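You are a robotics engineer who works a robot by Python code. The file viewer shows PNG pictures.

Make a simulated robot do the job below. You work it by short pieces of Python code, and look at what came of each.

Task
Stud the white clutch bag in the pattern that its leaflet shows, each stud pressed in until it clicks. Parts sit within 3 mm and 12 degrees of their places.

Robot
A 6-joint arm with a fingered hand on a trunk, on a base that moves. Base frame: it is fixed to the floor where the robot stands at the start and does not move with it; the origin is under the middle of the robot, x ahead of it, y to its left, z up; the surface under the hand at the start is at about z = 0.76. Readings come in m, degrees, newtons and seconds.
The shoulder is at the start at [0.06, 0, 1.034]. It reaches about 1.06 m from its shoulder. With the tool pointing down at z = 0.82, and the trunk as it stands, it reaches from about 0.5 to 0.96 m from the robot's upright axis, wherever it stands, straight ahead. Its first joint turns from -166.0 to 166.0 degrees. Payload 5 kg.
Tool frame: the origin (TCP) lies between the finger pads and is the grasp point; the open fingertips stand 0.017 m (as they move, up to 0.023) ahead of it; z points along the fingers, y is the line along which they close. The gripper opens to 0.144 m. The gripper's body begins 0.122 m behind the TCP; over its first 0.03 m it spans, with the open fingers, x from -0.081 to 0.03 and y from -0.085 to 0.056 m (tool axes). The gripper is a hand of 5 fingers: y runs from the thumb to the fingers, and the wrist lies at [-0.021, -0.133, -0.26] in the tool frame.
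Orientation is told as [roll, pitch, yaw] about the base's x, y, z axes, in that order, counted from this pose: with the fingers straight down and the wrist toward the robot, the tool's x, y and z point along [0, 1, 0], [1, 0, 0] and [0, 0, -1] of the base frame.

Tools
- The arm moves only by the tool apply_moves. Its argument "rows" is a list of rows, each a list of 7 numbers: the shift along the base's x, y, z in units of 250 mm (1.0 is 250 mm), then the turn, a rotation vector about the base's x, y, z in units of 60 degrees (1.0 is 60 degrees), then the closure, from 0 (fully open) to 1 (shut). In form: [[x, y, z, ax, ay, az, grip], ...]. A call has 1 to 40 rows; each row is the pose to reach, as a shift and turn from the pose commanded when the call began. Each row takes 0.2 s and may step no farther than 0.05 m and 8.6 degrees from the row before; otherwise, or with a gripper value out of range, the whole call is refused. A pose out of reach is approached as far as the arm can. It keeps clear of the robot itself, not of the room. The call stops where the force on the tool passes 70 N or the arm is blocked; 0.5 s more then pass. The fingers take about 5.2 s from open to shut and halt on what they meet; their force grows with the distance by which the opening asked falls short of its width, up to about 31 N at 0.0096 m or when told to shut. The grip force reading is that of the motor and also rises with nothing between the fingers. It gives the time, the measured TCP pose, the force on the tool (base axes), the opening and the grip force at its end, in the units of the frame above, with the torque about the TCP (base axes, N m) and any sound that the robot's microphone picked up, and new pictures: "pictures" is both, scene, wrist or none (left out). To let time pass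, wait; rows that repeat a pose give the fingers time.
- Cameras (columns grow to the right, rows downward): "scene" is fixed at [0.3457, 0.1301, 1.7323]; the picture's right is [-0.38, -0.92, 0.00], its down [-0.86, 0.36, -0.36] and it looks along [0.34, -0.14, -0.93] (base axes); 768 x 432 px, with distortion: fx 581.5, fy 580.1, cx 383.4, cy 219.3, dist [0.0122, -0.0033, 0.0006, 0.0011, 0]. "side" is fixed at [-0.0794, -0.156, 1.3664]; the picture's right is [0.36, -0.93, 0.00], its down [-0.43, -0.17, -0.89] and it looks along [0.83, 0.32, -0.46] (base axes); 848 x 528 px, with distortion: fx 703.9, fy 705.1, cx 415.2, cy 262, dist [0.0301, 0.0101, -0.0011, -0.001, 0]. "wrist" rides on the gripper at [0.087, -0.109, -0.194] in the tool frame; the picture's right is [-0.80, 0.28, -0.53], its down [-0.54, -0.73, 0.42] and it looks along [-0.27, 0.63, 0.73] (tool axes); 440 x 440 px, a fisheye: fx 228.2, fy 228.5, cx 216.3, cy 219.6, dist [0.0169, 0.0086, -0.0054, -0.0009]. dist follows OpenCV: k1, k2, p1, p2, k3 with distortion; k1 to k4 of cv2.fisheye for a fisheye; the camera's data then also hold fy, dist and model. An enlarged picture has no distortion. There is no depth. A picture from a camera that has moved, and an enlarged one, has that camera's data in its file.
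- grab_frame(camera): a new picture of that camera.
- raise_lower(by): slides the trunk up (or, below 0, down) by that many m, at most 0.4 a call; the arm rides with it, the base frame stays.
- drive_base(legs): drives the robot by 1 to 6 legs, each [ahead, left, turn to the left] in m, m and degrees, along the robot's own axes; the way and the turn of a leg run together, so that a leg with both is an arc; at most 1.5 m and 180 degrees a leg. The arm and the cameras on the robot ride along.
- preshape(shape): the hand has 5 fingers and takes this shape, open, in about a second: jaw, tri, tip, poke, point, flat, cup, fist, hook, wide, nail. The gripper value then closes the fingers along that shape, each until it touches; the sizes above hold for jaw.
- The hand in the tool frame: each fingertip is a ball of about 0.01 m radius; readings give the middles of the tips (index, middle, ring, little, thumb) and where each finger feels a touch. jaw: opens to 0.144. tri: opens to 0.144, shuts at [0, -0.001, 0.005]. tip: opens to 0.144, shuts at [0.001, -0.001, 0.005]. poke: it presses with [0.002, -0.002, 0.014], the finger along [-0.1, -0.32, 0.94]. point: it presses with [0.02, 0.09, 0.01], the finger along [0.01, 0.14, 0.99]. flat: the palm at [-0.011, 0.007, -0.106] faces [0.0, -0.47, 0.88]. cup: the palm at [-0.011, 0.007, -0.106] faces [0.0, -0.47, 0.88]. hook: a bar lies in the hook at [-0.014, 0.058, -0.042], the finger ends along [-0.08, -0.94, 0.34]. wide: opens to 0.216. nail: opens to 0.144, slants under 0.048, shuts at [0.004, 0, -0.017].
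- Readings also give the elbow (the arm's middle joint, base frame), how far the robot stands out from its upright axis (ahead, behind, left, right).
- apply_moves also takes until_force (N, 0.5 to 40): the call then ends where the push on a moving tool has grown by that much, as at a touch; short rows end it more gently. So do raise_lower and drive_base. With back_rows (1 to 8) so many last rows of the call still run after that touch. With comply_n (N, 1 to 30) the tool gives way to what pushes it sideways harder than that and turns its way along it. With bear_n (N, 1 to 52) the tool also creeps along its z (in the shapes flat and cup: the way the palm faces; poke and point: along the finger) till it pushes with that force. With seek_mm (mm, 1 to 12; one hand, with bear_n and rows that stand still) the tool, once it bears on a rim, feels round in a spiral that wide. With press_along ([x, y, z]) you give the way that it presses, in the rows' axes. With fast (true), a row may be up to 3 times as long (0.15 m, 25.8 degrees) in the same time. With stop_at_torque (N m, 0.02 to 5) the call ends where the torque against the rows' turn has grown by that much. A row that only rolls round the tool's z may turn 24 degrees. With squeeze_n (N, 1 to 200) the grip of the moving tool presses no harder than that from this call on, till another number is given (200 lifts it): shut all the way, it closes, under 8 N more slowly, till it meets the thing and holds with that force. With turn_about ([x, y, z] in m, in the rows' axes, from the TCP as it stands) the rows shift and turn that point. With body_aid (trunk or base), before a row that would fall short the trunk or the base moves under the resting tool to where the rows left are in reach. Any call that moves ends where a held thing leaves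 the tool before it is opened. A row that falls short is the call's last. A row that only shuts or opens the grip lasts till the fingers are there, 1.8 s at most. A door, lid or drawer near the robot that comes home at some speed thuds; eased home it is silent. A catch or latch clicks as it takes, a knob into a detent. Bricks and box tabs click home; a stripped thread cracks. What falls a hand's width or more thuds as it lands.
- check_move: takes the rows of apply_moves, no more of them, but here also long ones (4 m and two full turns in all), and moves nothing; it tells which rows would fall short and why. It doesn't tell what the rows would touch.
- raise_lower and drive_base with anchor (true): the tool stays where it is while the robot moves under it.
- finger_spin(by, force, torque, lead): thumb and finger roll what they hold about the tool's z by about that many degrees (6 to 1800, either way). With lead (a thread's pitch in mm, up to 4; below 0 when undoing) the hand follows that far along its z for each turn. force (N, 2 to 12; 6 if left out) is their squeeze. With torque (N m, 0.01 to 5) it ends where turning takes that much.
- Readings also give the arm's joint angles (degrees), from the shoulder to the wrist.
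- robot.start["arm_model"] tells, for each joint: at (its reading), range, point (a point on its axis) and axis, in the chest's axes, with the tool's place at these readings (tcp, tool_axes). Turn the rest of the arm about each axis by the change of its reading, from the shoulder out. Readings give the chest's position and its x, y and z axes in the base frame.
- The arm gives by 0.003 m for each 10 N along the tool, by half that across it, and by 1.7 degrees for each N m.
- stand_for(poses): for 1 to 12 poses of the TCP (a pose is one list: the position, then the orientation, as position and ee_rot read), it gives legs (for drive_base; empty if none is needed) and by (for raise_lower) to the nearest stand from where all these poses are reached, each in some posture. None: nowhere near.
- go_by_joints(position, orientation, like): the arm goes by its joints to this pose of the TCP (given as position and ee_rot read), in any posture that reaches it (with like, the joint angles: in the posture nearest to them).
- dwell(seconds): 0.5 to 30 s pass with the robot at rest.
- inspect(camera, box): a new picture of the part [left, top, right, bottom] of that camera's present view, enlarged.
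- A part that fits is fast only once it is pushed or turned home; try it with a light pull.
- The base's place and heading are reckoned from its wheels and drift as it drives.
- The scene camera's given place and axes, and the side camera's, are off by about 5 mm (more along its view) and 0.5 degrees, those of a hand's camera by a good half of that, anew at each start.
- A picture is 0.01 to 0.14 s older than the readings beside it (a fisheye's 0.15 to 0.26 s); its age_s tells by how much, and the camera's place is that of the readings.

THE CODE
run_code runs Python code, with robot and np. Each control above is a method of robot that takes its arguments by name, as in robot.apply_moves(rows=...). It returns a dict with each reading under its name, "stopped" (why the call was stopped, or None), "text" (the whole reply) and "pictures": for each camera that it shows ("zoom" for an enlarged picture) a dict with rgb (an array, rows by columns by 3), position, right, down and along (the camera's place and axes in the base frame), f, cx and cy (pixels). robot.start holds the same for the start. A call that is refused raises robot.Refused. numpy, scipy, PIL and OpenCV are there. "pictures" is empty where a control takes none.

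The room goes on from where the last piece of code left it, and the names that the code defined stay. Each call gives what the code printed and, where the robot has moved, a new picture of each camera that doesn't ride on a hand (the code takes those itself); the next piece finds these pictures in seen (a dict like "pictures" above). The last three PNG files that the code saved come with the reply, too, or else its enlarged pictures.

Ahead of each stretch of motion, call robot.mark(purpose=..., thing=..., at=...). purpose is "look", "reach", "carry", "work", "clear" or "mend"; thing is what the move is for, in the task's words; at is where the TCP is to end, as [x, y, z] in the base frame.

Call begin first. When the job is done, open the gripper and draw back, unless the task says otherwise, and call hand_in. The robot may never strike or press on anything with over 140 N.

Request:
begin()

```text
The code runs in /workdir/runs/start0.
time_s: 0.0
position: [0.4638, -0.2109, 1.056]
ee_rot: [0.0, 0.0, 0.1]
force: [-0.1, -0.2, 0.2]
ft_torque: [0.01, 0.01, 0.04]
finger_gap: 0.1437
grasp_force: 0.0
shape: jaw
fingertips: [[0.0088, 0.0812, 0.0049], [-0.0159, 0.081, 0.0065], [-0.0386, 0.0835, -0.0001], [-0.061, 0.0799, -0.0255], [-0.0006, -0.0837, 0.0033]]
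joint angles: [40.7, -14.3, 0.0, 119.6, 15.7, 57.6, -71.3]
elbow: [0.0259, 0.0355, 1.3888]
trunk travel left (down, up): [-0.443, 0.147]
robot x, y, heading: [0.0006, 0.0001, -0.2]
stands out: [0.572, 0.319, 0.319, 0.319]
chest position: [0.001, 0.0002, 1.0338]
chest axes: [[1.0, 0.0, -0.0003], [0.0, 1.0, 0.0], [0.0003, 0.0, 1.0]]
at 0 s; pictures: scene, side
```

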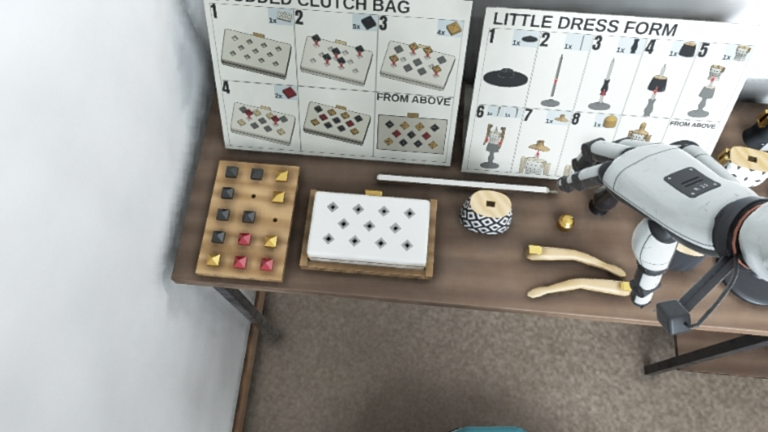

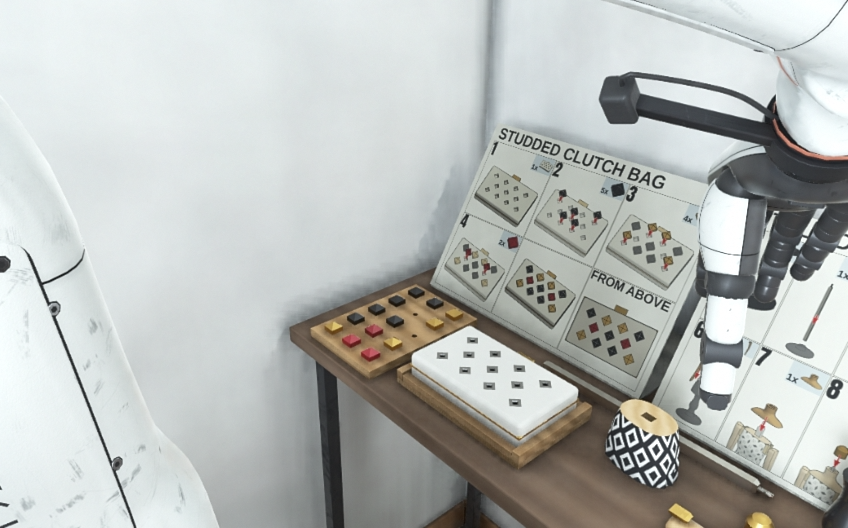

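```python
from PIL import Image
import cv2
print(robot.start.keys())
print(robot.start['arm_model'])
def save(p,name):
    Image.fromarray(p['rgb']).save(name)
Z={}
def zoom(cam,box,name):
    r=robot.inspect(camera=cam,box=box)
    p=r['pictures']['zoom']; Z[name]=p; save(p,name+'.png'); 
    print(name,p['rgb'].shape,{k:v for k,v in p.items() if k!='rgb'})
    return p
zoom('scene',[205,0,475,170],'leaf_scene')
zoom('side',[430,120,720,400],'leaf_side')
zoom('scene',[370,90,460,165],'leaf_above')
```

```text
dict_keys(['stopped', 'text', 'time_s', 'position', 'ee_rot', 'force', 'ft_torque', 'finger_gap', 'grasp_force', 'shape', 'fingertips', 'joint angles', 'elbow', 'trunk travel left (down, up)', 'robot x, y, heading', 'stands out', 'chest position', 'chest axes', 'pictures', 'arm_model'])
{'at': [40.68, -14.28, 0.0, 119.62, 15.73, 57.64, -71.32], 'range': [[-164.0, 164.0], [-84.0, 118.0], [0.0, 0.0], [2.0, 147.0], [-164.0, 164.0], [-164.0, 164.0], [-172.0, 172.0]], 'point': [[0.0598, 0.0, -0.1714], [0.0597, 0.0, 0.0003], [0.0398, 0.0171, 0.1031], [0.0222, 0.0322, 0.3527], [0.1261, -0.0571, 0.3557], [0.3301, -0.2324, 0.282], [0.3722, -0.2324, 0.2261]], 'axis': [[0.0003, 0.0, -1.0], [0.6518, 0.7584, 0.0002], [0.0, 0.0, 0.0], [0.6518, 0.7584, 0.0002], [0.7314, -0.6286, -0.2643], [0.9562, 0.2772, 0.0944], [0.602, -0.0002, -0.7985]], 'slides': [False, False, False, False, False, False, False], 'tcp': [0.4635, -0.2112, 0.0218], 'tool_axes': [[0.0001, 1.0, -0.0001], [1.0, -0.0001, 0.0002], [0.0002, -0.0001, -1.0]]}
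leaf_scene (435, 768, 3) {'position': array([0.3457, 0.1301, 1.7323]), 'right': array([-0.3824, -0.924 ,  0.    ]), 'down': array([-0.861 ,  0.3563, -0.363 ]), 'along': array([ 0.3354, -0.1388, -0.9318]), 'f': 1486.3, 'cx': 494.9, 'cy': 561.3, 'age_s': 0.112}
leaf_side (527, 848, 3) {'position': array([-0.0794, -0.156 ,  1.3664]), 'right': array([ 0.3649, -0.9311,  0.    ]), 'down': array([-0.4302, -0.1686, -0.8869]), 'along': array([ 0.8257,  0.3236, -0.462 ]), 'f': 1328.1, 'cx': 123.7, 'cy': 266.9, 'age_s': 0.114}
leaf_above (435, 768, 3) {'position': array([0.3457, 0.1301, 1.7323]), 'right': array([-0.3824, -0.924 ,  0.    ]), 'down': array([-0.861 ,  0.3563, -0.363 ]), 'along': array([ 0.3354, -0.1388, -0.9318]), 'f': 3366.2, 'cx': 201.2, 'cy': 749.9, 'age_s': 0.112}
at 0 s; pictures: leaf_scene.png, leaf_side.png, leaf_above.png
```

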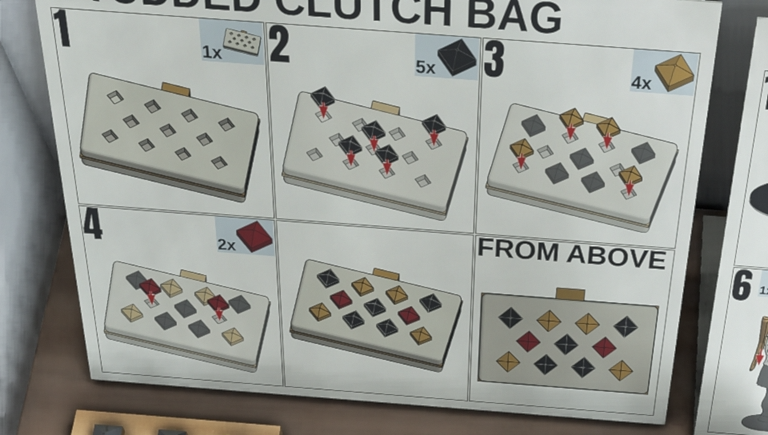

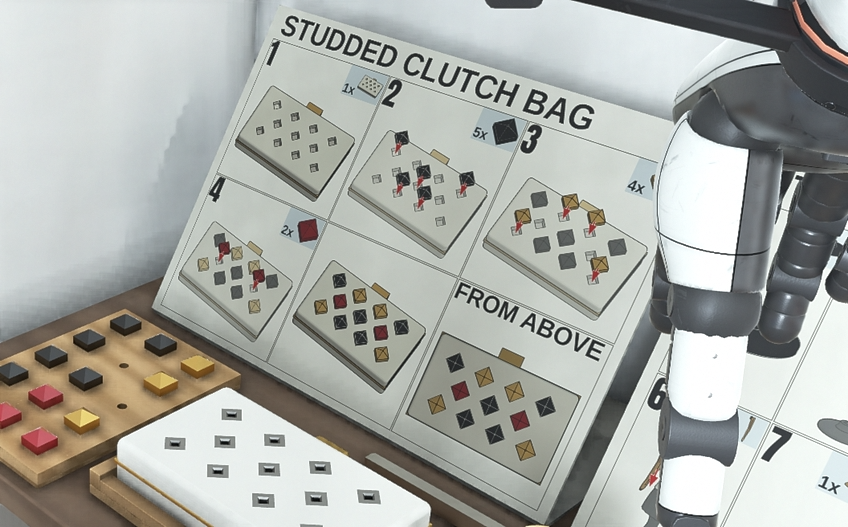

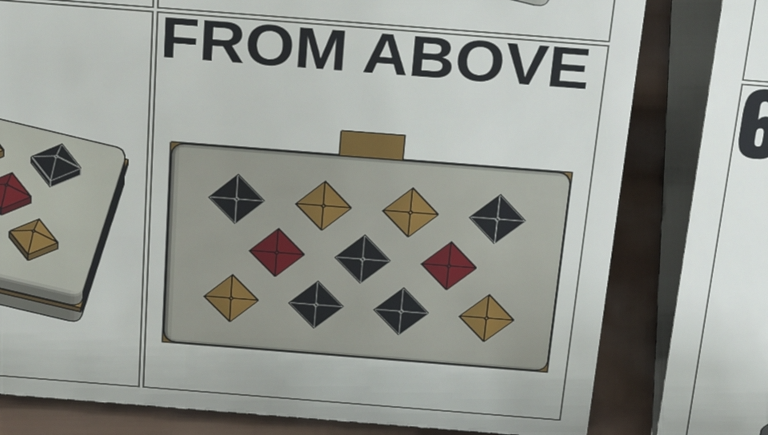

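```python
zoom('scene',[185,150,315,290],'tray_scene')
zoom('scene',[295,180,445,285],'bag_scene')
zoom('side',[300,270,490,385],'tray_side')
```

```text
tray_scene (435, 768, 3) {'position': array([0.3457, 0.1301, 1.7323]), 'right': array([-0.3824, -0.924 ,  0.    ]), 'down': array([-0.861 ,  0.3563, -0.363 ]), 'along': array([ 0.3354, -0.1388, -0.9318]), 'f': 1803.4, 'cx': 797.5, 'cy': 215.5, 'age_s': 0.112}
bag_scene (435, 768, 3) {'position': array([0.3457, 0.1301, 1.7323]), 'right': array([-0.3824, -0.924 ,  0.    ]), 'down': array([-0.861 ,  0.3563, -0.363 ]), 'along': array([ 0.3354, -0.1388, -0.9318]), 'f': 2403.7, 'cx': 439.4, 'cy': 162.8, 'age_s': 0.112}
tray_side (527, 848, 3) {'position': array([-0.0794, -0.156 ,  1.3664]), 'right': array([ 0.3649, -0.9311,  0.    ]), 'down': array([-0.4302, -0.1686, -0.8869]), 'along': array([ 0.8257,  0.3236, -0.462 ]), 'f': 3144.2, 'cx': 513.7, 'cy': -28.6, 'age_s': 0.114}
at 0 s; pictures: tray_scene.png, bag_scene.png, tray_side.png
```

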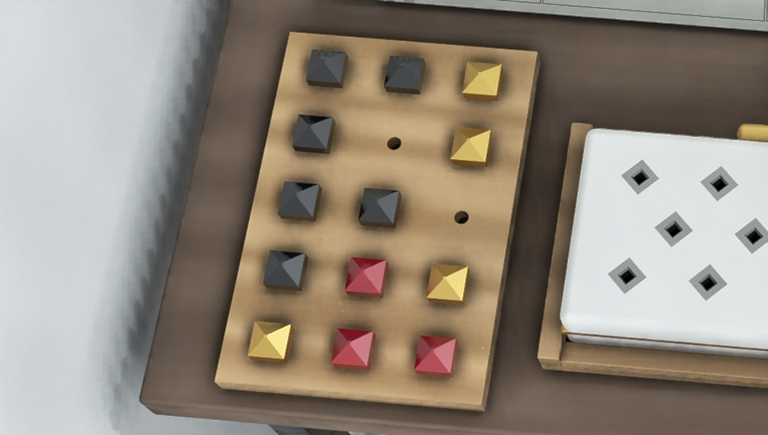

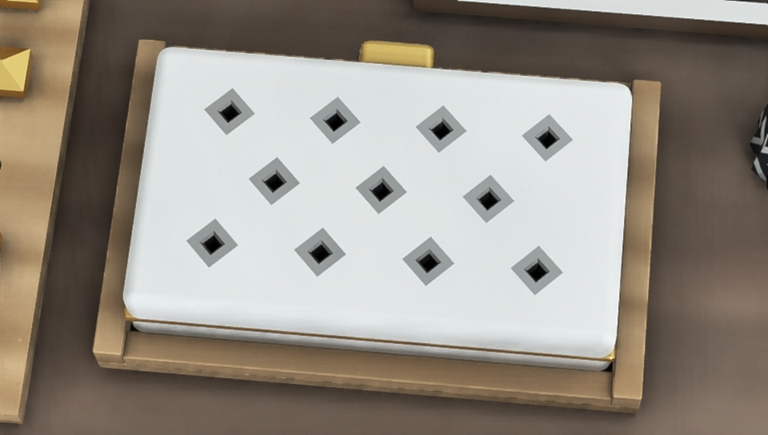

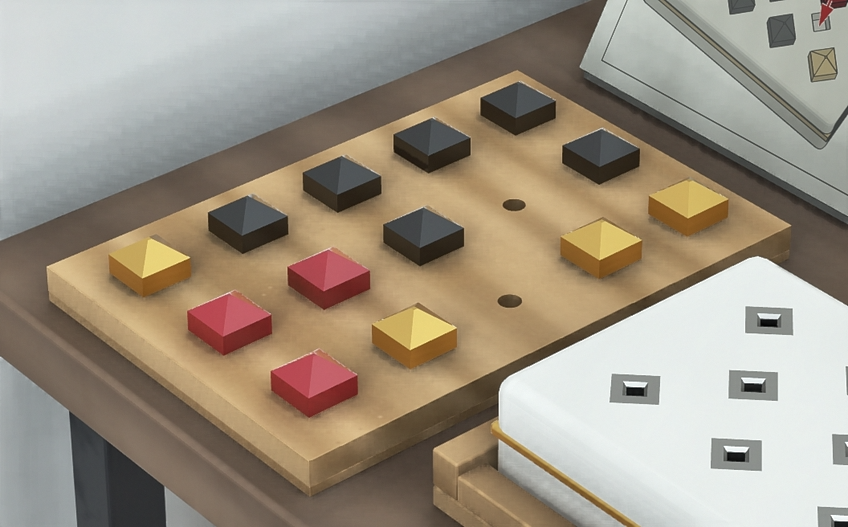

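```python
zoom('side',[390,315,600,470],'bag_side')
zoom('side',[320,310,420,370],'tray_side2')
zoom('scene',[290,10,380,90],'leaf_2')
```

```text
bag_side (527, 848, 3) {'position': array([-0.0794, -0.156 ,  1.3664]), 'right': array([ 0.3649, -0.9311,  0.    ]), 'down': array([-0.4302, -0.1686, -0.8869]), 'along': array([ 0.8257,  0.3236, -0.462 ]), 'f': 2402.4, 'cx': 151.9, 'cy': -180.6, 'age_s': 0.114}
tray_side2 (527, 848, 3) {'position': array([-0.0794, -0.156 ,  1.3664]), 'right': array([ 0.3649, -0.9311,  0.    ]), 'down': array([-0.4302, -0.1686, -0.8869]), 'along': array([ 0.8257,  0.3236, -0.462 ]), 'f': 5974.0, 'cx': 807.2, 'cy': -397.5, 'age_s': 0.114}
leaf_2 (435, 768, 3) {'position': array([0.3457, 0.1301, 1.7323]), 'right': array([-0.3824, -0.924 ,  0.    ]), 'down': array([-0.861 ,  0.3563, -0.363 ]), 'along': array([ 0.3354, -0.1388, -0.9318]), 'f': 3158.8, 'cx': 646.8, 'cy': 1138.9, 'age_s': 0.112}
at 0 s; pictures: bag_side.png, tray_side2.png, leaf_2.png
```

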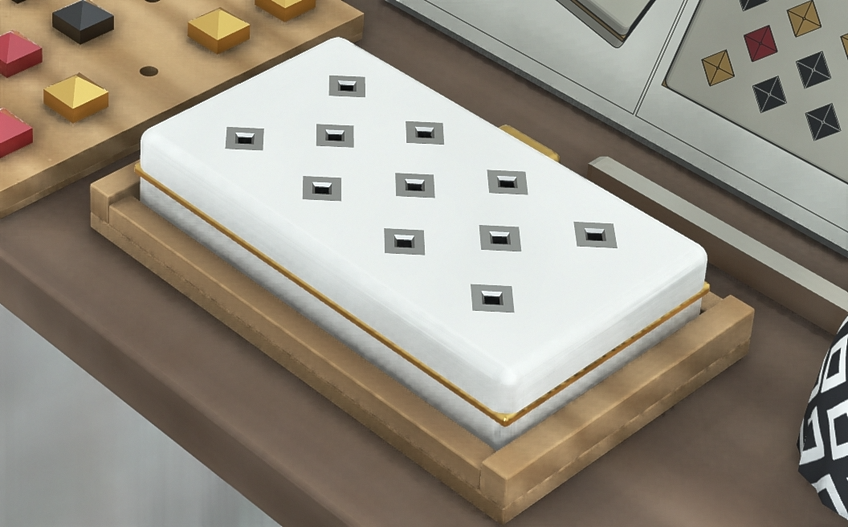

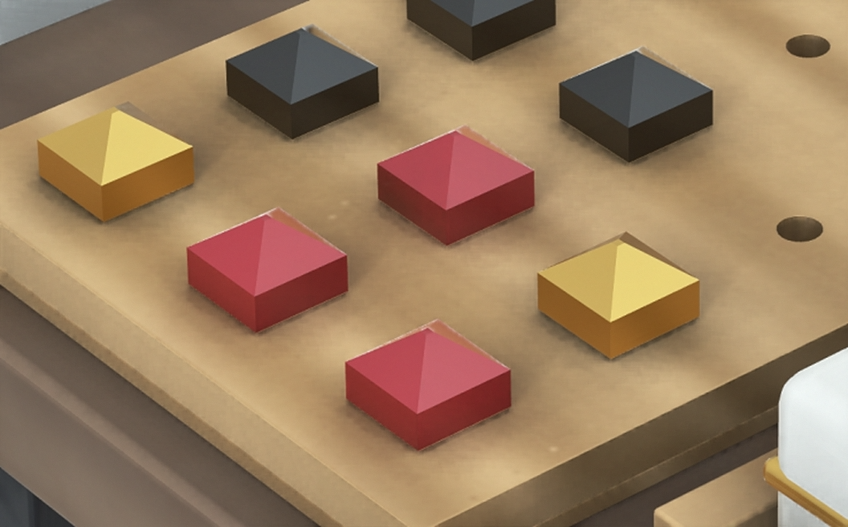

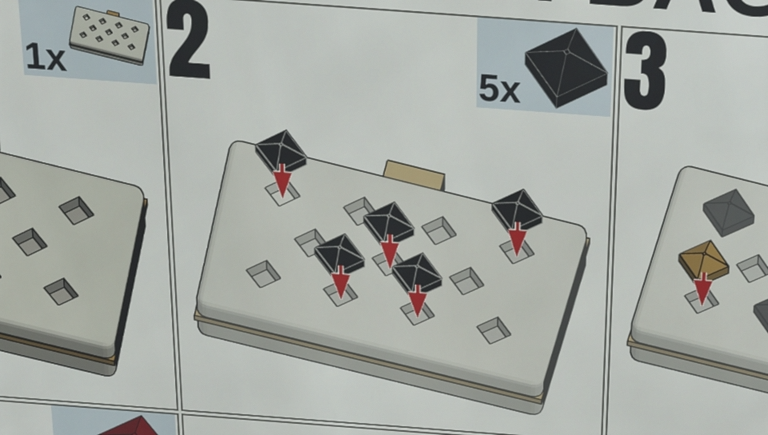

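```python
from scipy import ndimage as ni
from scipy.optimize import least_squares
from scipy.spatial.transform import Rotation as Rot
np.set_printoptions(precision=4,suppress=True,linewidth=150)
def ray(p,uv):
    d=np.array(p['along'])+np.array(p['right'])*(uv[0]-p['cx'])/p['f']+np.array(p['down'])*(uv[1]-p['cy'])/p['f']
    return np.array(p['position']),d/np.linalg.norm(d)
def proj(p,X):
    v=np.array(X)-p['position']
    return np.stack([p['cx']+p['f']*(v@p['right'])/(v@p['along']),p['cy']+p['f']*(v@p['down'])/(v@p['along'])],-1)
def tri(rs):
    A=np.zeros((3,3));b=np.zeros(3)
    for o,d in rs:
        M=np.eye(3)-np.outer(d,d);A+=M;b+=M@o
    X=np.linalg.solve(A,b)
    return X,[np.linalg.norm((np.eye(3)-np.outer(d,d))@(X-o)) for o,d in rs]
def onz(p,uv,z):
    o,d=ray(p,uv);return o+d*(z-o[2])/d[2]
def blob(p,uv,r=34):
    g=p['rgb'].astype(float).mean(2)
    u,v=int(uv[0]),int(uv[1])
    w=g[v-r:v+r+1,u-r:u+r+1]
    bg=np.percentile(w,85)
    m=ni.binary_fill_holes(w<bg-35)
    l,n=ni.label(m); m=l==l[r,r]
    c=ni.center_of_mass(m)
    return np.array([c[1]+u-r,c[0]+v-r]),m.sum()
hs=[(229,111),(335,120),(441,129),(547,138),(274,181),(381,190),(488,199),(212,243),(320,252),(428,261),(537,270)]
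hd=[(346,86),(425,133),(507,182),(595,235),(335,135),(414,185),(500,238),(244,139),(322,188),(404,241),(492,298)]
H=[];HS=[];HD=[]
for a,b in zip(hs,hd):
    ca,na=blob(Z['bag_scene'],a); cb,nb=blob(Z['bag_side'],b,28)
    X,e=tri([ray(Z['bag_scene'],ca),ray(Z['bag_side'],cb)])
    H.append(X);HS.append(ca);HD.append(cb);print(ca,na,cb,nb,X,np.array(e))
H=np.array(H)
ss={'00':(327,62),'01':(405,68),'02':(482,77),'10':(312,131),'12':(471,144),'20':(298,199),'21':(379,205),'30':(283,268),'31':(365,274),'32':(447,281),'40':(268,340),'41':(352,347),'42':(435,354)}
sd={'00':(518,84),'01':(602,131),'02':(690,180),'10':(432,120),'12':(603,220),'20':(341,157),'21':(424,208),'30':(247,197),'31':(328,250),'32':(416,307),'40':(149,238),'41':(228,293),'42':(313,353)}
for k in ss:
    X,e=tri([ray(Z['tray_scene'],ss[k]),ray(Z['tray_side'],sd[k])]);print(k,X,np.array(e))
for a,b in [((394,143),(514,205)),((461.5,217),(510,301)),((290,32),(517,70)),((538,52),(791,226)),((485,405),(309,460)),((215,381),(47,267))]:
    X,e=tri([ray(Z['tray_scene'],a),ray(Z['tray_side'],b)]);print(X,np.array(e))
r=robot.grab_frame(camera='wrist');save(r['pictures']['wrist'],'w.png');print({k:v for k,v in r['pictures']['wrist'].items() if k!='rgb'})
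```

```text
[229.0543 111.1513] 1216 [346.408   85.8013] 750 [0.731  0.0691 0.8068] [0.0052 0.0052]
[334.6743 119.8494] 1222 [424.2837 132.4675] 832 [0.7107 0.0299 0.8065] [0.0052 0.0052]
[440.5557 128.5787] 1220 [506.9717 181.8867] 918 [ 0.6904 -0.0093  0.8063] [0.0052 0.0052]
[546.8606 137.3578] 1227 [594.8674 234.5454] 1003 [ 0.6701 -0.0485  0.8061] [0.0052 0.0052]
[273.8029 180.5866] 1258 [334.5665 135.1876] 842 [0.695  0.0629 0.8069] [0.0052 0.0052]
[380.6815 189.504 ] 1262 [414.6291 184.9425] 922 [0.6747 0.0238 0.8067] [0.0052 0.0052]
[487.9375 198.4066] 1264 [499.6925 237.9077] 1008 [ 0.6543 -0.0154  0.8064] [0.0052 0.0052]
[211.7531 242.5988] 1296 [244.2637 138.222 ] 838 [0.6793 0.096  0.8072] [0.0052 0.0052]
[319.581  251.6585] 1303 [321.5083 188.089 ] 899 [0.6589 0.0569 0.807 ] [0.0052 0.0052]
[427.8233 260.8041] 1302 [403.8942 241.2789] 1011 [0.6386 0.0177 0.8068] [0.0052 0.0052]
[536.3203 269.935 ] 1308 [491.7634 297.9402] 1120 [ 0.6183 -0.0215  0.8066] [0.0052 0.0052]
00 [0.8757 0.2105 0.7874] [0.0058 0.0058]
01 [0.8549 0.1697 0.7872] [0.0056 0.0056]
02 [0.8327 0.1295 0.7877] [0.0047 0.0047]
10 [0.8371 0.2303 0.7882] [0.0047 0.0047]
12 [0.7946 0.1487 0.7887] [0.0044 0.0044]
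20 [0.7994 0.2497 0.7893] [0.0047 0.0047]
21 [0.7784 0.2087 0.7893] [0.0047 0.0047]
30 [0.763  0.2694 0.7889] [0.0047 0.0047]
31 [0.7421 0.2286 0.789 ] [0.0049 0.0049]
32 [0.7212 0.1876 0.7887] [0.0045 0.0045]
40 [0.7258 0.2887 0.7893] [0.0045 0.0045]
41 [0.7039 0.2477 0.7904] [0.0049 0.0049]
42 [0.683  0.2072 0.7899] [0.0048 0.0048]
[0.8205 0.1909 0.7705] [0.0054 0.0054]
[0.7616 0.1694 0.7708] [0.0053 0.0053]
[0.9129 0.2259 0.7707] [0.0053 0.0053]
[0.8442 0.0942 0.7702] [0.0055 0.0055]
[0.65   0.193  0.7742] [0.0057 0.0057]
[0.7207 0.3259 0.7719] [0.0053 0.0053]
{'position': array([ 0.354 , -0.124 ,  1.2498]), 'right': array([ 0.2834, -0.7963,  0.5343]), 'down': array([-0.7259, -0.5423, -0.4232]), 'along': array([ 0.6268, -0.2679, -0.7318]), 'f': 228.2, 'cx': 216.3, 'cy': 219.6, 'fy': 228.5, 'dist': array([ 0.0169,  0.0086, -0.0054, -0.0009]), 'model': 'fisheye', 'age_s': 0.205}
at 0 s; pictures: w.png
```

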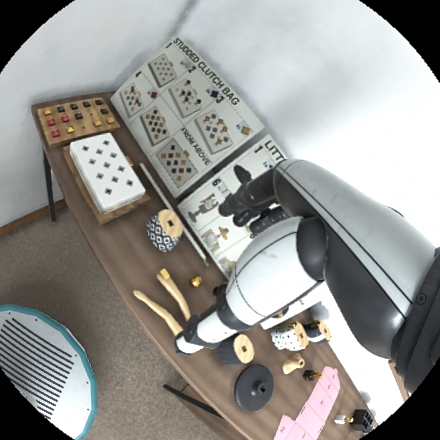

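```python
S0=robot.start['pictures']
print({k:v for k,v in S0['scene'].items() if k!='rgb'})
th=np.radians(-27.4); V=np.array([np.cos(th),np.sin(th),0]); U=np.array([np.sin(th),-np.cos(th),0])
O=H[5]*[1,1,0]
def uv(X): X=np.array(X);return np.array([(X-O)@U,(X-O)@V,X[2]])
for n,q,z in [('wall floor',(266,296),0),('wall floor',(245,430),0),('table FL',(173,277),0.76),('table BL',(214,84),0.76),('table F',(600,319),0.76)]:
    print(n,uv(onz(S0['scene'],q,z)))
for n,a,b in [('leaf BL',(90,379),(153,316)),('leaf BR',(667,423),(540,526)),('grid TL',(52,8),(271,38))]:
    X,e=tri([ray(Z['leaf_scene'],a),ray(Z['leaf_side'],b)]);print(n,uv(X),e)
for k in ss:
    X,e=tri([ray(Z['tray_scene'],ss[k]),ray(Z['tray_side'],sd[k])]);print(k,uv(X))
print('robot',uv([0,0,0]))
zoom('side',[660,180,848,420],'hand_side')
zoom('scene',[540,120,768,340],'hand_scene')
zoom('wrist',[25,85,165,225],'w0')
```

```text
{'position': array([0.3457, 0.1301, 1.7323]), 'right': array([-0.3824, -0.924 ,  0.    ]), 'down': array([-0.861 ,  0.3563, -0.363 ]), 'along': array([ 0.3354, -0.1388, -0.9318]), 'f': 581.5, 'cx': 383.4, 'cy': 219.3, 'fy': 580.1, 'dist': array([ 0.0122, -0.0033,  0.0006,  0.0011,  0.    ]), 'model': 'radial', 'age_s': 0.112}
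wall floor [-0.3351  0.0513  0.    ]
wall floor [-0.3329 -0.3331  0.    ]
table FL [-0.3285 -0.1014  0.76  ]
table BL [-0.3331  0.2932  0.76  ]
table F [ 0.4029 -0.1117  0.76  ]
leaf BL [-0.2924  0.1563  0.7473] [np.float64(0.005241602039670509), np.float64(0.005241602039670524)]
leaf BR [0.1348 0.1479 0.7605] [np.float64(0.007844713519637319), np.float64(0.00784471351963743)]
grid TL [-0.2761  0.2828  0.9967] [np.float64(0.0057165286485597435), np.float64(0.00571652864855954)]
00 [-0.2583  0.0926  0.7874]
01 [-0.2126  0.0929  0.7872]
02 [-0.1666  0.0916  0.7877]
10 [-0.2581  0.0492  0.7882]
12 [-0.1662  0.049   0.7887]
20 [-0.258   0.0067  0.7893]
21 [-0.212   0.007   0.7893]
30 [-0.2587 -0.0346  0.7889]
31 [-0.2129 -0.0344  0.789 ]
32 [-0.1669 -0.0342  0.7887]
40 [-0.2587 -0.0766  0.7893]
41 [-0.2122 -0.0771  0.7904]
42 [-0.1666 -0.077   0.7899]
robot [ 0.3316 -0.5881  0.    ]
hand_side (527, 848, 3) {'position': array([-0.0794, -0.156 ,  1.3664]), 'right': array([ 0.3649, -0.9311,  0.    ]), 'down': array([-0.4302, -0.1686, -0.8869]), 'along': array([ 0.8257,  0.3236, -0.462 ]), 'f': 1553.7, 'cx': -98.8, 'cy': 179.8, 'age_s': 0.114}
hand_scene (435, 768, 3) {'position': array([0.3457, 0.1301, 1.7323]), 'right': array([-0.3824, -0.924 ,  0.    ]), 'down': array([-0.861 ,  0.3563, -0.363 ]), 'along': array([ 0.3354, -0.1388, -0.9318]), 'f': 1149.7, 'cx': -0.1, 'cy': 196.5, 'age_s': 0.112}
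w0 (440, 440, 3) {'position': array([ 0.354 , -0.124 ,  1.2498]), 'right': array([ 0.2834, -0.7963,  0.5343]), 'down': array([-0.7259, -0.5423, -0.4232]), 'along': array([ 0.6268, -0.2679, -0.7318]), 'f': 414.9, 'cx': 534.5, 'cy': 401.3, 'age_s': 0.205}
at 0 s; pictures: hand_side.png, hand_scene.png, w0.png
```

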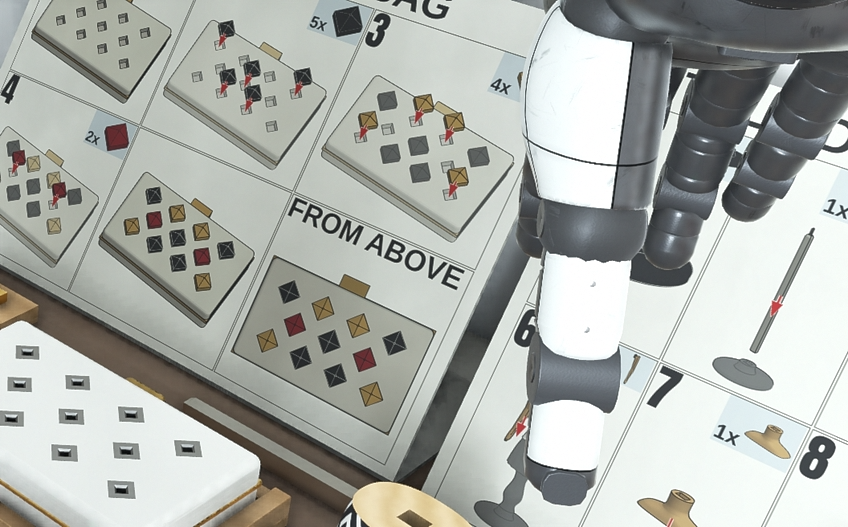

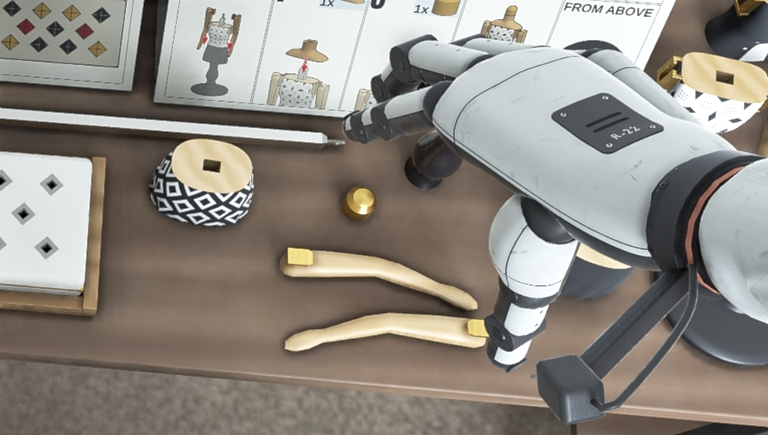

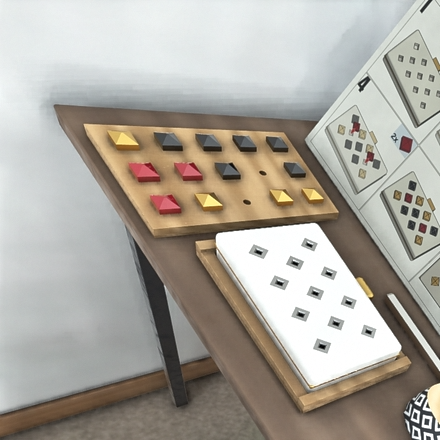

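```python
zoom('wrist',[205,160,285,240],'w_idx')
zoom('wrist',[160,305,230,375],'w_th')
zoom('scene',[550,150,630,205],'s_idx')
zoom('scene',[610,265,690,320],'s_th')
Image.fromarray(np.hstack([Z['w_idx']['rgb'],Z['w_th']['rgb']])).save('w_f.png')
ST={}
for k in ss:
    ST[k],e=tri([ray(Z['tray_scene'],ss[k]),ray(Z['tray_side'],sd[k])])
poses=[list(ST[k][:2])+[0.785,0,0,y] for k,y in [('10',62.6),('20',62.6),('40',62.6),('01',-27.4),('02',-27.4),('42',-27.4)]]+[list(H[i][:2])+[0.82,0,0,17.6] for i in (0,3,7,10)]
print(robot.stand_for(poses=poses)['text'])
p0=np.array(robot.start['position'])
for p in poses:
    d=(np.array(p[:3])-p0)/0.25
    print(p,robot.check_move(rows=[list(d)+[0,0,p[5]/60,0]])['text'])
```

```text
w_idx (440, 440, 3) {'position': array([ 0.354 , -0.124 ,  1.2498]), 'right': array([ 0.2834, -0.7963,  0.5343]), 'down': array([-0.7259, -0.5423, -0.4232]), 'along': array([ 0.6268, -0.2679, -0.7318]), 'f': 1195.6, 'cx': 60.6, 'cy': 328.9, 'age_s': 0.205}
w_th (440, 440, 3) {'position': array([ 0.354 , -0.124 ,  1.2498]), 'right': array([ 0.2834, -0.7963,  0.5343]), 'down': array([-0.7259, -0.5423, -0.4232]), 'along': array([ 0.6268, -0.2679, -0.7318]), 'f': 1031.2, 'cx': 336.7, 'cy': -403.9, 'age_s': 0.205}
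s_idx (435, 768, 3) {'position': array([0.3457, 0.1301, 1.7323]), 'right': array([-0.3824, -0.924 ,  0.    ]), 'down': array([-0.861 ,  0.3563, -0.363 ]), 'along': array([ 0.3354, -0.1388, -0.9318]), 'f': 4598.9, 'cx': -1245.5, 'cy': 548.4, 'age_s': 0.112}
s_th (435, 768, 3) {'position': array([0.3457, 0.1301, 1.7323]), 'right': array([-0.3824, -0.924 ,  0.    ]), 'down': array([-0.861 ,  0.3563, -0.363 ]), 'along': array([ 0.3354, -0.1388, -0.9318]), 'f': 4592.1, 'cx': -1712.2, 'cy': -359.2, 'age_s': 0.112}
legs: [[0.15, 0.0, 0.0]]
by: 0.0
[np.float64(0.8371191884940369), np.float64(0.2303302888999167), 0.785, 0, 0, 62.6] every row is in reach
fingertips at the last pose, as now bent (base frame): [[0.866, 0.306, 0.78], [0.889, 0.295, 0.779], [0.91, 0.286, 0.785], [0.928, 0.273, 0.811], [0.799, 0.156, 0.782]]
[np.float64(0.7993507519105492), np.float64(0.24972015758611932), 0.785, 0, 0, 62.6] every row is in reach
fingertips at the last pose, as now bent (base frame): [[0.829, 0.325, 0.78], [0.851, 0.315, 0.779], [0.872, 0.305, 0.785], [0.89, 0.292, 0.811], [0.761, 0.176, 0.782]]
[np.float64(0.7257729202491511), np.float64(0.2886935089509325), 0.785, 0, 0, 62.6] every row is in reach
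fingertips at the last pose, as now bent (base frame): [[0.755, 0.364, 0.78], [0.778, 0.354, 0.779], [0.799, 0.344, 0.785], [0.817, 0.331, 0.811], [0.688, 0.215, 0.782]]
[np.float64(0.8549471582760785), np.float64(0.1697403559222321), 0.785, 0, 0, -27.4] every row is in reach
fingertips at the last pose, as now bent (base frame): [[0.931, 0.14, 0.78], [0.92, 0.117, 0.779], [0.911, 0.097, 0.785], [0.898, 0.078, 0.811], [0.781, 0.208, 0.782]]
[np.float64(0.8326887393792747), np.float64(0.12951540047609242), 0.785, 0, 0, -27.4] every row is in reach
fingertips at the last pose, as now bent (base frame): [[0.909, 0.1, 0.78], [0.898, 0.077, 0.779], [0.888, 0.056, 0.785], [0.876, 0.038, 0.811], [0.759, 0.167, 0.782]]
[np.float64(0.682994089066888), np.float64(0.2071567997282842), 0.785, 0, 0, -27.4] every row is in reach
fingertips at the last pose, as now bent (base frame): [[0.759, 0.178, 0.78], [0.748, 0.155, 0.779], [0.739, 0.134, 0.785], [0.726, 0.116, 0.811], [0.609, 0.245, 0.782]]
[np.float64(0.7309990905425422), np.float64(0.06909956993125026), 0.82, 0, 0, 17.6] every row is in reach
fingertips at the last pose, as now bent (base frame): [[0.805, 0.102, 0.815], [0.814, 0.078, 0.814], [0.822, 0.057, 0.82], [0.826, 0.035, 0.846], [0.652, 0.044, 0.817]]
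[np.float64(0.6700508262336557), np.float64(-0.048494088439074844), 0.82, 0, 0, 17.6] every row is in reach
fingertips at the last pose, as now bent (base frame): [[0.745, -0.016, 0.815], [0.753, -0.039, 0.814], [0.761, -0.061, 0.82], [0.765, -0.083, 0.846], [0.591, -0.074, 0.817]]
[np.float64(0.6792598271867671), np.float64(0.09599091010780532), 0.82, 0, 0, 17.6] every row is in reach
fingertips at the last pose, as now bent (base frame): [[0.754, 0.129, 0.815], [0.762, 0.105, 0.814], [0.77, 0.084, 0.82], [0.774, 0.062, 0.846], [0.6, 0.071, 0.817]]
[np.float64(0.6182567857879357), np.float64(-0.02149308581361555), 0.82, 0, 0, 17.6] every row is in reach
fingertips at the last pose, as now bent (base frame): [[0.693, 0.011, 0.815], [0.701, -0.012, 0.814], [0.709, -0.034, 0.82], [0.713, -0.056, 0.846], [0.539, -0.047, 0.817]]
at 0 s; pictures: scene, side, s_idx.png, s_th.png, w_f.png
```

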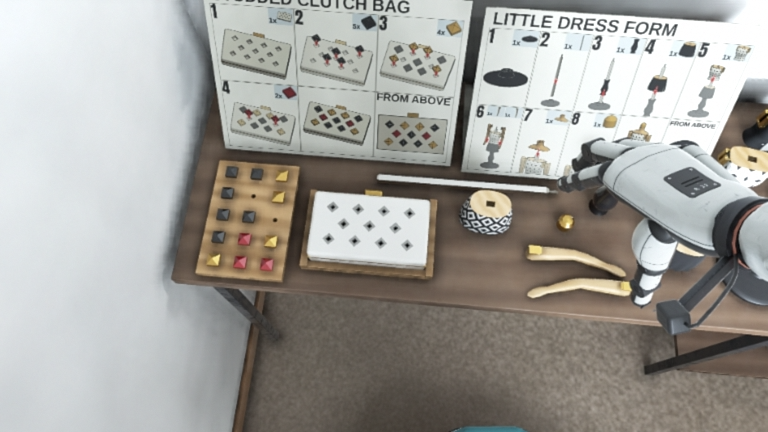

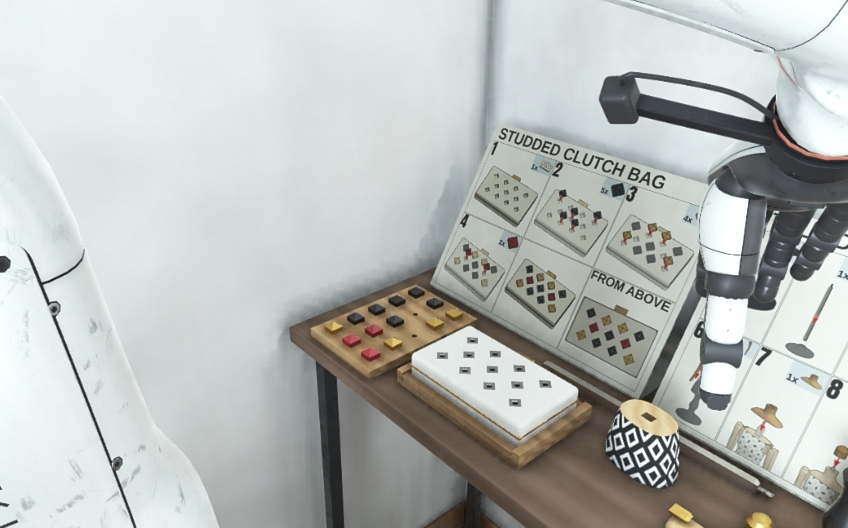

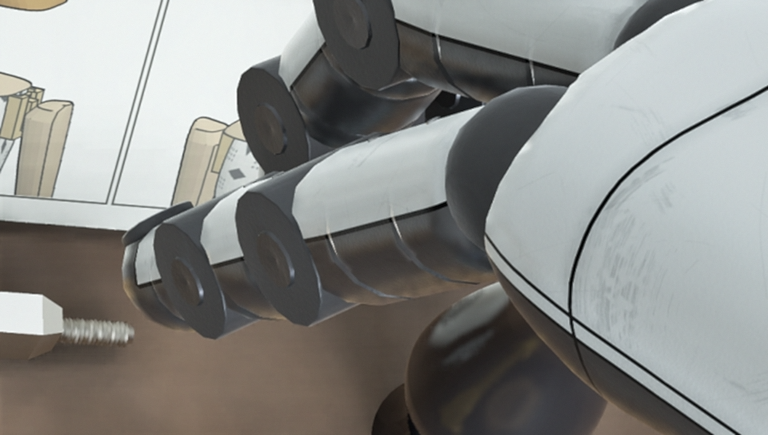

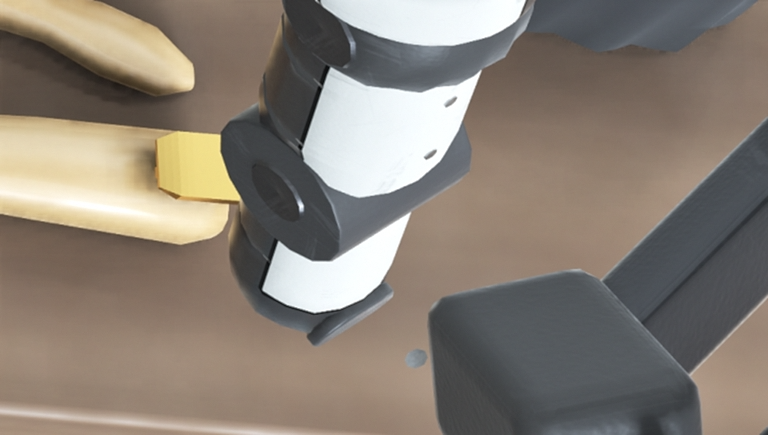

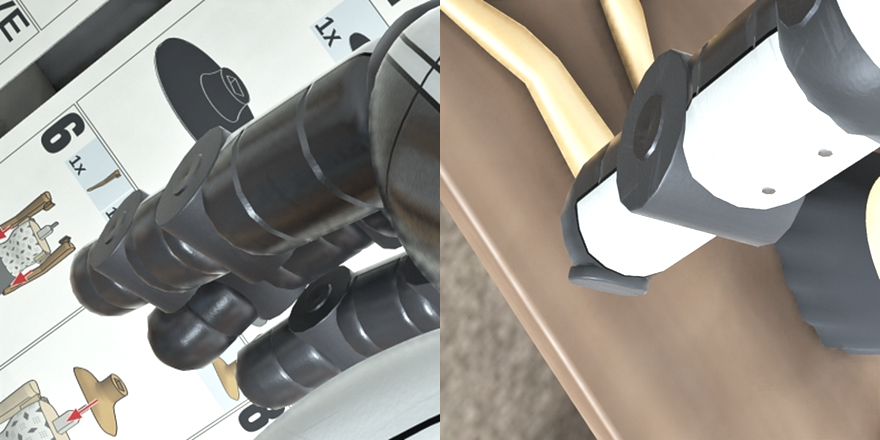

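```python
def Rz(deg): return Rot.from_euler('z',deg,degrees=True).as_matrix()
def grab(cam,box):
    return robot.inspect(camera=cam,box=[float(b) for b in box])['pictures']['zoom']
def stud_geom(c,R,w,h,hp,t=0.0005):
    # c: middle of the underside
    s=np.array([[1,1],[-1,1],[-1,-1],[1,-1]])
    B=np.c_[s*w/2,np.zeros(4)];T=np.c_[s*w/2,np.full(4,h)];A=np.c_[s*t,np.full(4,h+hp)]
    P=np.vstack([B,T,A])@R.T+c
    return P
FACES=[(i,(i+1)%4,4+(i+1)%4,4+i) for i in range(4)]+[(4+i,4+(i+1)%4,8+(i+1)%4,8+i) for i in range(4)]+[(3,2,1,0)]
def vis_edges(P,cam,minc=0.08):
    E=set()
    for f in FACES:
        n=np.cross(P[f[1]]-P[f[0]],P[f[2]]-P[f[1]]);n/=np.linalg.norm(n)
        d=cam-P[f[0]];d/=np.linalg.norm(d)
        if n@d>minc:
            for i in range(4): E.add(tuple(sorted((f[i],f[(i+1)%4]))))
    return [e for e in sorted(E) if e[0]<8]
def edge_pts(p,a,b,rng,n=8,thr=3.0,lo=0.15,hi=0.85):
    if 'sm' not in p: p['sm']=ni.gaussian_filter(p['rgb'].astype(float),(0.8,0.8,0))
    d=b-a;L=np.linalg.norm(d)
    if L<5: return []
    d=d/L;nn=np.array([-d[1],d[0]]);out=[]
    s=np.arange(-rng-1,rng+1.01,0.25)
    for t in np.linspace(lo,hi,n):
        q=a+(b-a)*t
        if not(3<q[0]<p['sm'].shape[1]-4 and 3<q[1]<p['sm'].shape[0]-4): continue
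        pr=0
        for o in (-1,0,1):
            xy=q+o*d+s[:,None]*nn
            pr=pr+np.stack([ni.map_coordinates(p['sm'][...,c],[xy[:,1],xy[:,0]],order=1,mode='nearest') for c in range(3)],1)/3
        g=np.linalg.norm(pr[8:]-pr[:-8],axis=1)/2;ss_=s[4:-4]
        pk=[i for i in range(1,len(g)-1) if g[i]>=g[i-1] and g[i]>g[i+1] and g[i]>thr]
        if not pk: continue
        i=max(pk,key=lambda i:np.sqrt(g[i])*np.exp(-0.5*(ss_[i]/(rng*0.8))**2))
        out.append(q+ss_[i]*nn)
    return out
def fit_edges(pics,fun,x0,edgefun,rngs=(6,4,2.5,2),prior=None,thr=3.0,n=8,mask=None):
    x=np.array(x0,float)
    for rng in rngs:
        P=fun(x);obs=[]
        for p in pics:
            q=proj(p,P)
            for (i,j) in edgefun(P,p['position']):
                pts=edge_pts(p,q[i],q[j],rng,thr=thr,n=n)
                if mask is not None: pts=[a for a in pts if mask(p,a)]
                if pts: obs.append((p,i,j,np.array(pts)))
        def res(x):
            P=fun(x);r=[]
            for p,i,j,pts in obs:
                a,b=proj(p,P[[i,j]]);d=(b-a)/np.linalg.norm(b-a)
                r.append((pts-a)@np.array([-d[1],d[0]]))
            if prior is not None: r.append(prior(x))
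            return np.concatenate(r)
        s=least_squares(res,x,loss='cauchy',f_scale=0.6,x_scale='jac');x=s.x
    return x,np.median(np.abs(s.fun)),obs
def draw(p,P,E,img=None,col=(0,255,0),k=1):
    if img is None: img=cv2.resize(p['rgb'],None,fx=k,fy=k,interpolation=cv2.INTER_CUBIC)
    q=(proj(p,P)+0.5)*k-0.5
    for i,j in E: cv2.line(img,tuple(np.round(q[i]*16).astype(int).tolist()),tuple(np.round(q[j]*16).astype(int).tolist()),col,1,cv2.LINE_AA,4)
    return img
SP={}
for k in ST:
    SP[k]={}
    for cam,(bw,bh) in (('scene',(64,36)),('side',(70.5,44))):
        q=proj(S0[cam],ST[k]-[0,0,0.007])
        p=grab(cam,[q[0]-bw,q[1]-bh,q[0]+bw,q[1]+bh]);SP[k][cam]=p
        a=onz(Z['tray_'+cam],(ss if cam=='scene' else sd)[k],0.787)
        if cam=='side':
            fun=lambda x:stud_geom(np.array([x[0],x[1],0.772]),Rz(x[2]),x[3],x[4],x[5])
            x,m,obs=fit_edges([p],fun,[a[0],a[1],-27.4,0.021,0.008,0.007],vis_edges)
        else:
            fun=lambda x:stud_geom(np.array([x[0],x[1],0.772]),Rz(x[2]),x[3],0.008,0.007)
            x,m,obs=fit_edges([p],fun,[a[0],a[1],-27.4,0.021],vis_edges)
        SP[k][cam+'x']=x
        print(k,cam,x[:3],x[3:]*1000,round(m,2))
        if k=='31':
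            P=fun(x);Image.fromarray(draw(p,P,vis_edges(P,p['position']))).save('f_'+cam+'.png')
```

```text
00 scene [  0.8805   0.2068 -23.2056] [21.3393] 0.72
00 side [  0.8738   0.2158 -27.9124] [20.0035  7.5013  7.284 ] 0.06
01 scene [  0.8593   0.166  -23.7956] [21.3346] 0.48
01 side [  0.8522   0.175  -27.846 ] [20.0353  7.4957  7.1828] 0.24
02 scene [  0.8356   0.1257 -22.9404] [20.2039] 0.48
02 side [  0.8305   0.134  -27.7261] [20.1103  7.6236  7.1248] 0.22
10 scene [  0.8405   0.2264 -27.5215] [20.5683] 0.52
10 side [  0.837    0.2355 -27.8958] [20.1179  7.5218  7.3274] 0.04
12 scene [  0.7983   0.1454 -23.9836] [20.4381] 0.52
12 side [  0.7939   0.1536 -27.8805] [20.0774  7.5817  7.1773] 0.18
20 scene [  0.8033   0.246  -27.1646] [20.5697] 0.35
20 side [  0.8002   0.2552 -27.8898] [20.0932  7.5037  7.2727] 0.23
21 scene [  0.782    0.2052 -26.1877] [20.3819] 0.61
21 side [  0.7787   0.2142 -27.9582] [19.9944  7.4785  7.2685] 0.2
30 scene [  0.7666   0.2654 -27.6667] [20.9887] 0.25
30 side [  0.7632   0.2748 -27.6927] [20.0113  7.4828  7.3896] 0.24
31 scene [  0.7451   0.2246 -28.0768] [20.408] 0.25
31 side [  0.7418   0.2339 -27.8429] [20.0009  7.4821  7.1829] 0.25
32 scene [  0.7256   0.1842 -27.9557] [21.6183] 0.27
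32 side [  0.7203   0.193  -27.5618] [20.1312  7.5661  7.274 ] 0.23
40 scene [  0.7294   0.285  -27.1068] [20.6294] 0.4
40 side [  0.7264   0.2946 -27.8569] [20.1325  7.5892  7.3089] 0.21
41 scene [  0.7078   0.2441 -27.9916] [19.8643] 0.28
41 side [  0.705    0.2536 -27.8323] [20.1627  7.5496  7.0302] 0.2
42 scene [  0.6867   0.2033 -28.0779] [20.2266] 0.3
42 side [  0.6834   0.2126 -27.9404] [20.1189  7.5561  7.3044] 0.21
at 0 s; pictures: f_scene.png, f_side.png
```

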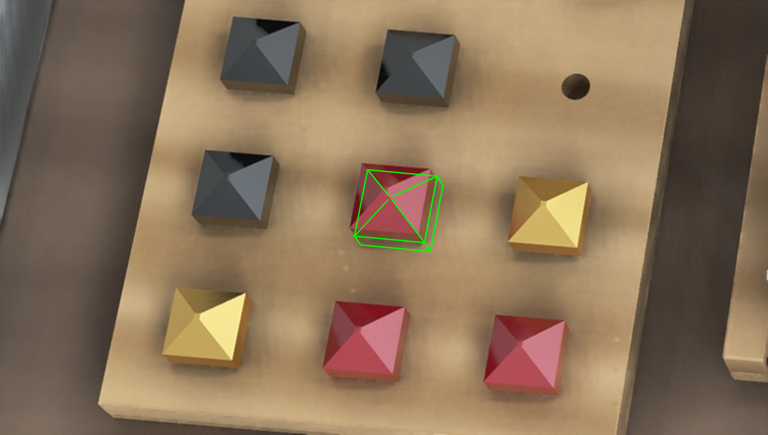

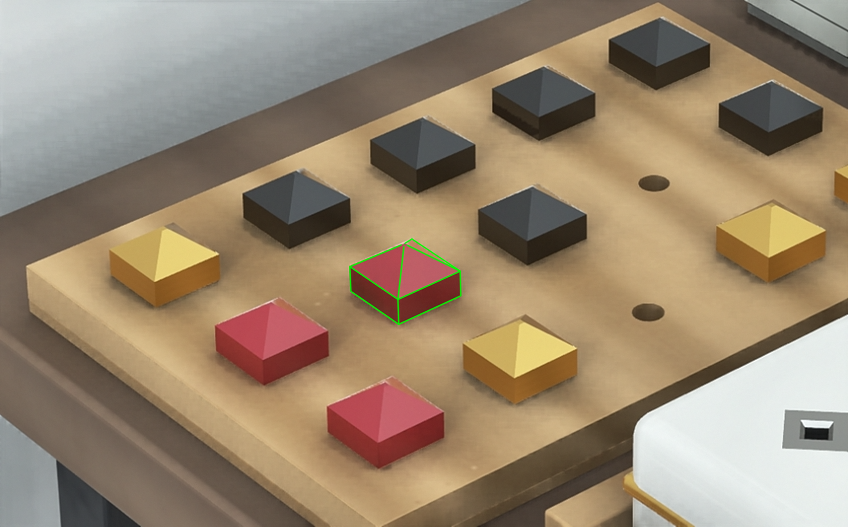

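```python
R0=np.array([[0,1,0],[1,0,0],[0,0,-1.]]).T
def Rtool(e): return Rot.from_euler('xyz',e,degrees=True).as_matrix()@R0
cmd={'p':np.array(robot.start['position'],float),'R':Rot.from_euler('xyz',[0,0,0.0],degrees=True),'g':0.0}
last=robot.start
def show(r,full=False):
    global last
    last=r
    if full: print(r['text']);return
    extra=[l for l in r['text'].split('\n') if not l.split(':')[0] in ('time_s','position','ee_rot','force','ft_torque','finger_gap','grasp_force','shape','fingertips','joint angles','elbow','trunk travel left (down, up)','robot x, y, heading','stands out','chest position','chest axes')]
    print('t',r['time_s'],'p',r['position'],'rot',r['ee_rot'],'F',r['force'],'gap',r['finger_gap'],'gf',r['grasp_force'],'tips',r['fingertips'][0],r['fingertips'][4],'| cmd',cmd['p'],extra)
def path_rows(pts,R1,g,n,rot_span=(0,1),g_span=(0,0),ease=True):
    # pts: dense polyline from the commanded place on
    pts=np.array(pts,float);L=np.r_[0,np.cumsum(np.linalg.norm(np.diff(pts,axis=0),axis=1))]
    rv=(R1*cmd['R'].inv()).as_rotvec(degrees=True);rows=[]
    for i in range(1,n+1):
        t=i/n;s=(0.5-0.5*np.cos(np.pi*t)) if ease else t
        p=np.array([np.interp(s*L[-1],L,pts[:,c]) for c in range(3)]) if L[-1]>1e-9 else pts[-1]
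        a=np.clip((t-rot_span[0])/(rot_span[1]-rot_span[0]),0,1);a=0.5-0.5*np.cos(np.pi*a)
        gg=g if t>g_span[0] else cmd['g']
        rows.append([float(v) for v in list((p-cmd['p'])/0.25)+list(rv*a/60)+[gg]])
    return rows
def bez(ps,n=60):
    ps=[np.array(p,float) for p in ps];out=[]
    for t in np.linspace(0,1,n):
        q=ps
        while len(q)>1:q=[a+(b-a)*t for a,b in zip(q[:-1],q[1:])]
        out.append(q[0])
    return out
def go(p,e=None,g=None,n=5,pts=None,rot_span=(0,1),g_span=(0,0),ease=True,full=False,**kw):
    R1=cmd['R'] if e is None else (e if isinstance(e,Rot) else Rot.from_euler('xyz',e,degrees=True))
    g=cmd['g'] if g is None else g
    rows=path_rows(pts if pts is not None else [cmd['p'],p],R1,g,n,rot_span,g_span,ease)
    r=robot.apply_moves(rows=rows,**kw)
    cmd.update(p=np.array(p,float),R=R1,g=g)
    if r['stopped'] or 'bear_n' in kw: cmd['p']=np.array(r['position'],float)
    show(r,full);return r
# wrist pictures
def fish(p,X):
    v=np.array(X)-p['position'];x,y,z=v@p['right'],v@p['down'],v@p['along']
    r=np.hypot(x,y);t=np.arctan2(r,z);k=p['dist'];td=t*(1+k[0]*t**2+k[1]*t**4+k[2]*t**6+k[3]*t**8)
    return np.array([p['cx']+p['f']*td*x/r,p['cy']+p['fy']*td*y/r])
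def wframe(): return robot.grab_frame(camera='wrist')['pictures']['wrist']
def wz(X,half=37,w=None):
    w=w or wframe();q=np.clip(fish(w,X),half,440-half);return grab('wrist',[q[0]-half,q[1]-half,q[0]+half,q[1]+half])
def fz(cam,X,k=1):
    bw,bh=(64*k,36*k) if cam=='scene' else (70.5*k,44*k)
    q=proj(S0[cam],X);return grab(cam,[q[0]-bw,q[1]-bh,q[0]+bw,q[1]+bh])
VIEWS=[]
w=wframe()
VIEWS.append({'cam':'wrist','pics':[wz(H[5],37,w),wz(ST['21'],37,w)],'r':last})
VIEWS.append({'cam':'scene','pics':[fz('scene',H[4]),fz('scene',H[6])]+[SP[k]['scene'] for k in ('01','21','41')]})
VIEWS.append({'cam':'side','pics':[fz('side',H[5]),SP['21']['side']]})
robot.mark(purpose='reach',thing='black stud',at=[0.779,0.209,0.787])
show(robot.preshape(shape='tip'),True)
r=go([0.625,0.005,0.945],[0,0,28],0.76,n=13,full=True)
w=wframe();save(w,'w.png')
```

```text
time_s: 0.9
position: [0.4636, -0.211, 1.0562]
ee_rot: [-0.1, 0.0, 0.0]
force: [-0.1, 0.8, -0.2]
ft_torque: [0.01, -0.01, -0.01]
finger_gap: 0.14
grasp_force: 0.1
shape: tip
fingertips: [[-0.0006, 0.0764, 0.005], [-0.0128, -0.005, -0.06], [-0.036, -0.0113, -0.0706], [-0.0525, -0.0125, -0.082], [-0.0006, -0.0837, 0.0033]]
joint angles: [40.7, -14.4, 0.0, 119.7, 15.7, 57.6, -71.2]
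elbow: [0.0216, 0.0294, 1.3891]
trunk travel left (down, up): [-0.443, 0.147]
robot x, y, heading: [0.0006, 0.0001, -0.2]
stands out: [0.553, 0.319, 0.319, 0.319]
chest position: [0.0009, 0.0002, 1.0338]
chest axes: [[1.0, 0.0, -0.0002], [0.0, 1.0, 0.0], [0.0002, 0.0, 1.0]]
time_s: 4.8
position: [0.6245, 0.0035, 0.9452]
ee_rot: [-0.1, 0.0, 27.8]
force: [0.9, -0.7, 0.4]
ft_torque: [0.01, -0.01, -0.01]
finger_gap: 0.036
grasp_force: 0.0
shape: tip
fingertips: [[0.0019, 0.0281, 0.0044], [-0.014, -0.0052, -0.0661], [-0.0363, -0.0096, -0.0783], [-0.0525, -0.0105, -0.0883], [0.0004, -0.028, 0.0038]]
joint angles: [9.5, 8.0, 0.0, 112.3, 28.4, 40.8, -75.4]
elbow: [0.1432, -0.0146, 1.3794]
joints allow a turn about the tool's z of: [10.0, -90.0]
trunk travel left (down, up): [-0.443, 0.147]
robot x, y, heading: [0.0006, 0.0001, -0.2]
stands out: [0.698, 0.319, 0.319, 0.319]
chest position: [0.0014, 0.0019, 1.0327]
chest axes: [[1.0, 0.0, -0.0009], [0.0, 1.0, -0.0003], [0.0009, 0.0003, 1.0]]
at 5 s; pictures: scene, side, w.png
```

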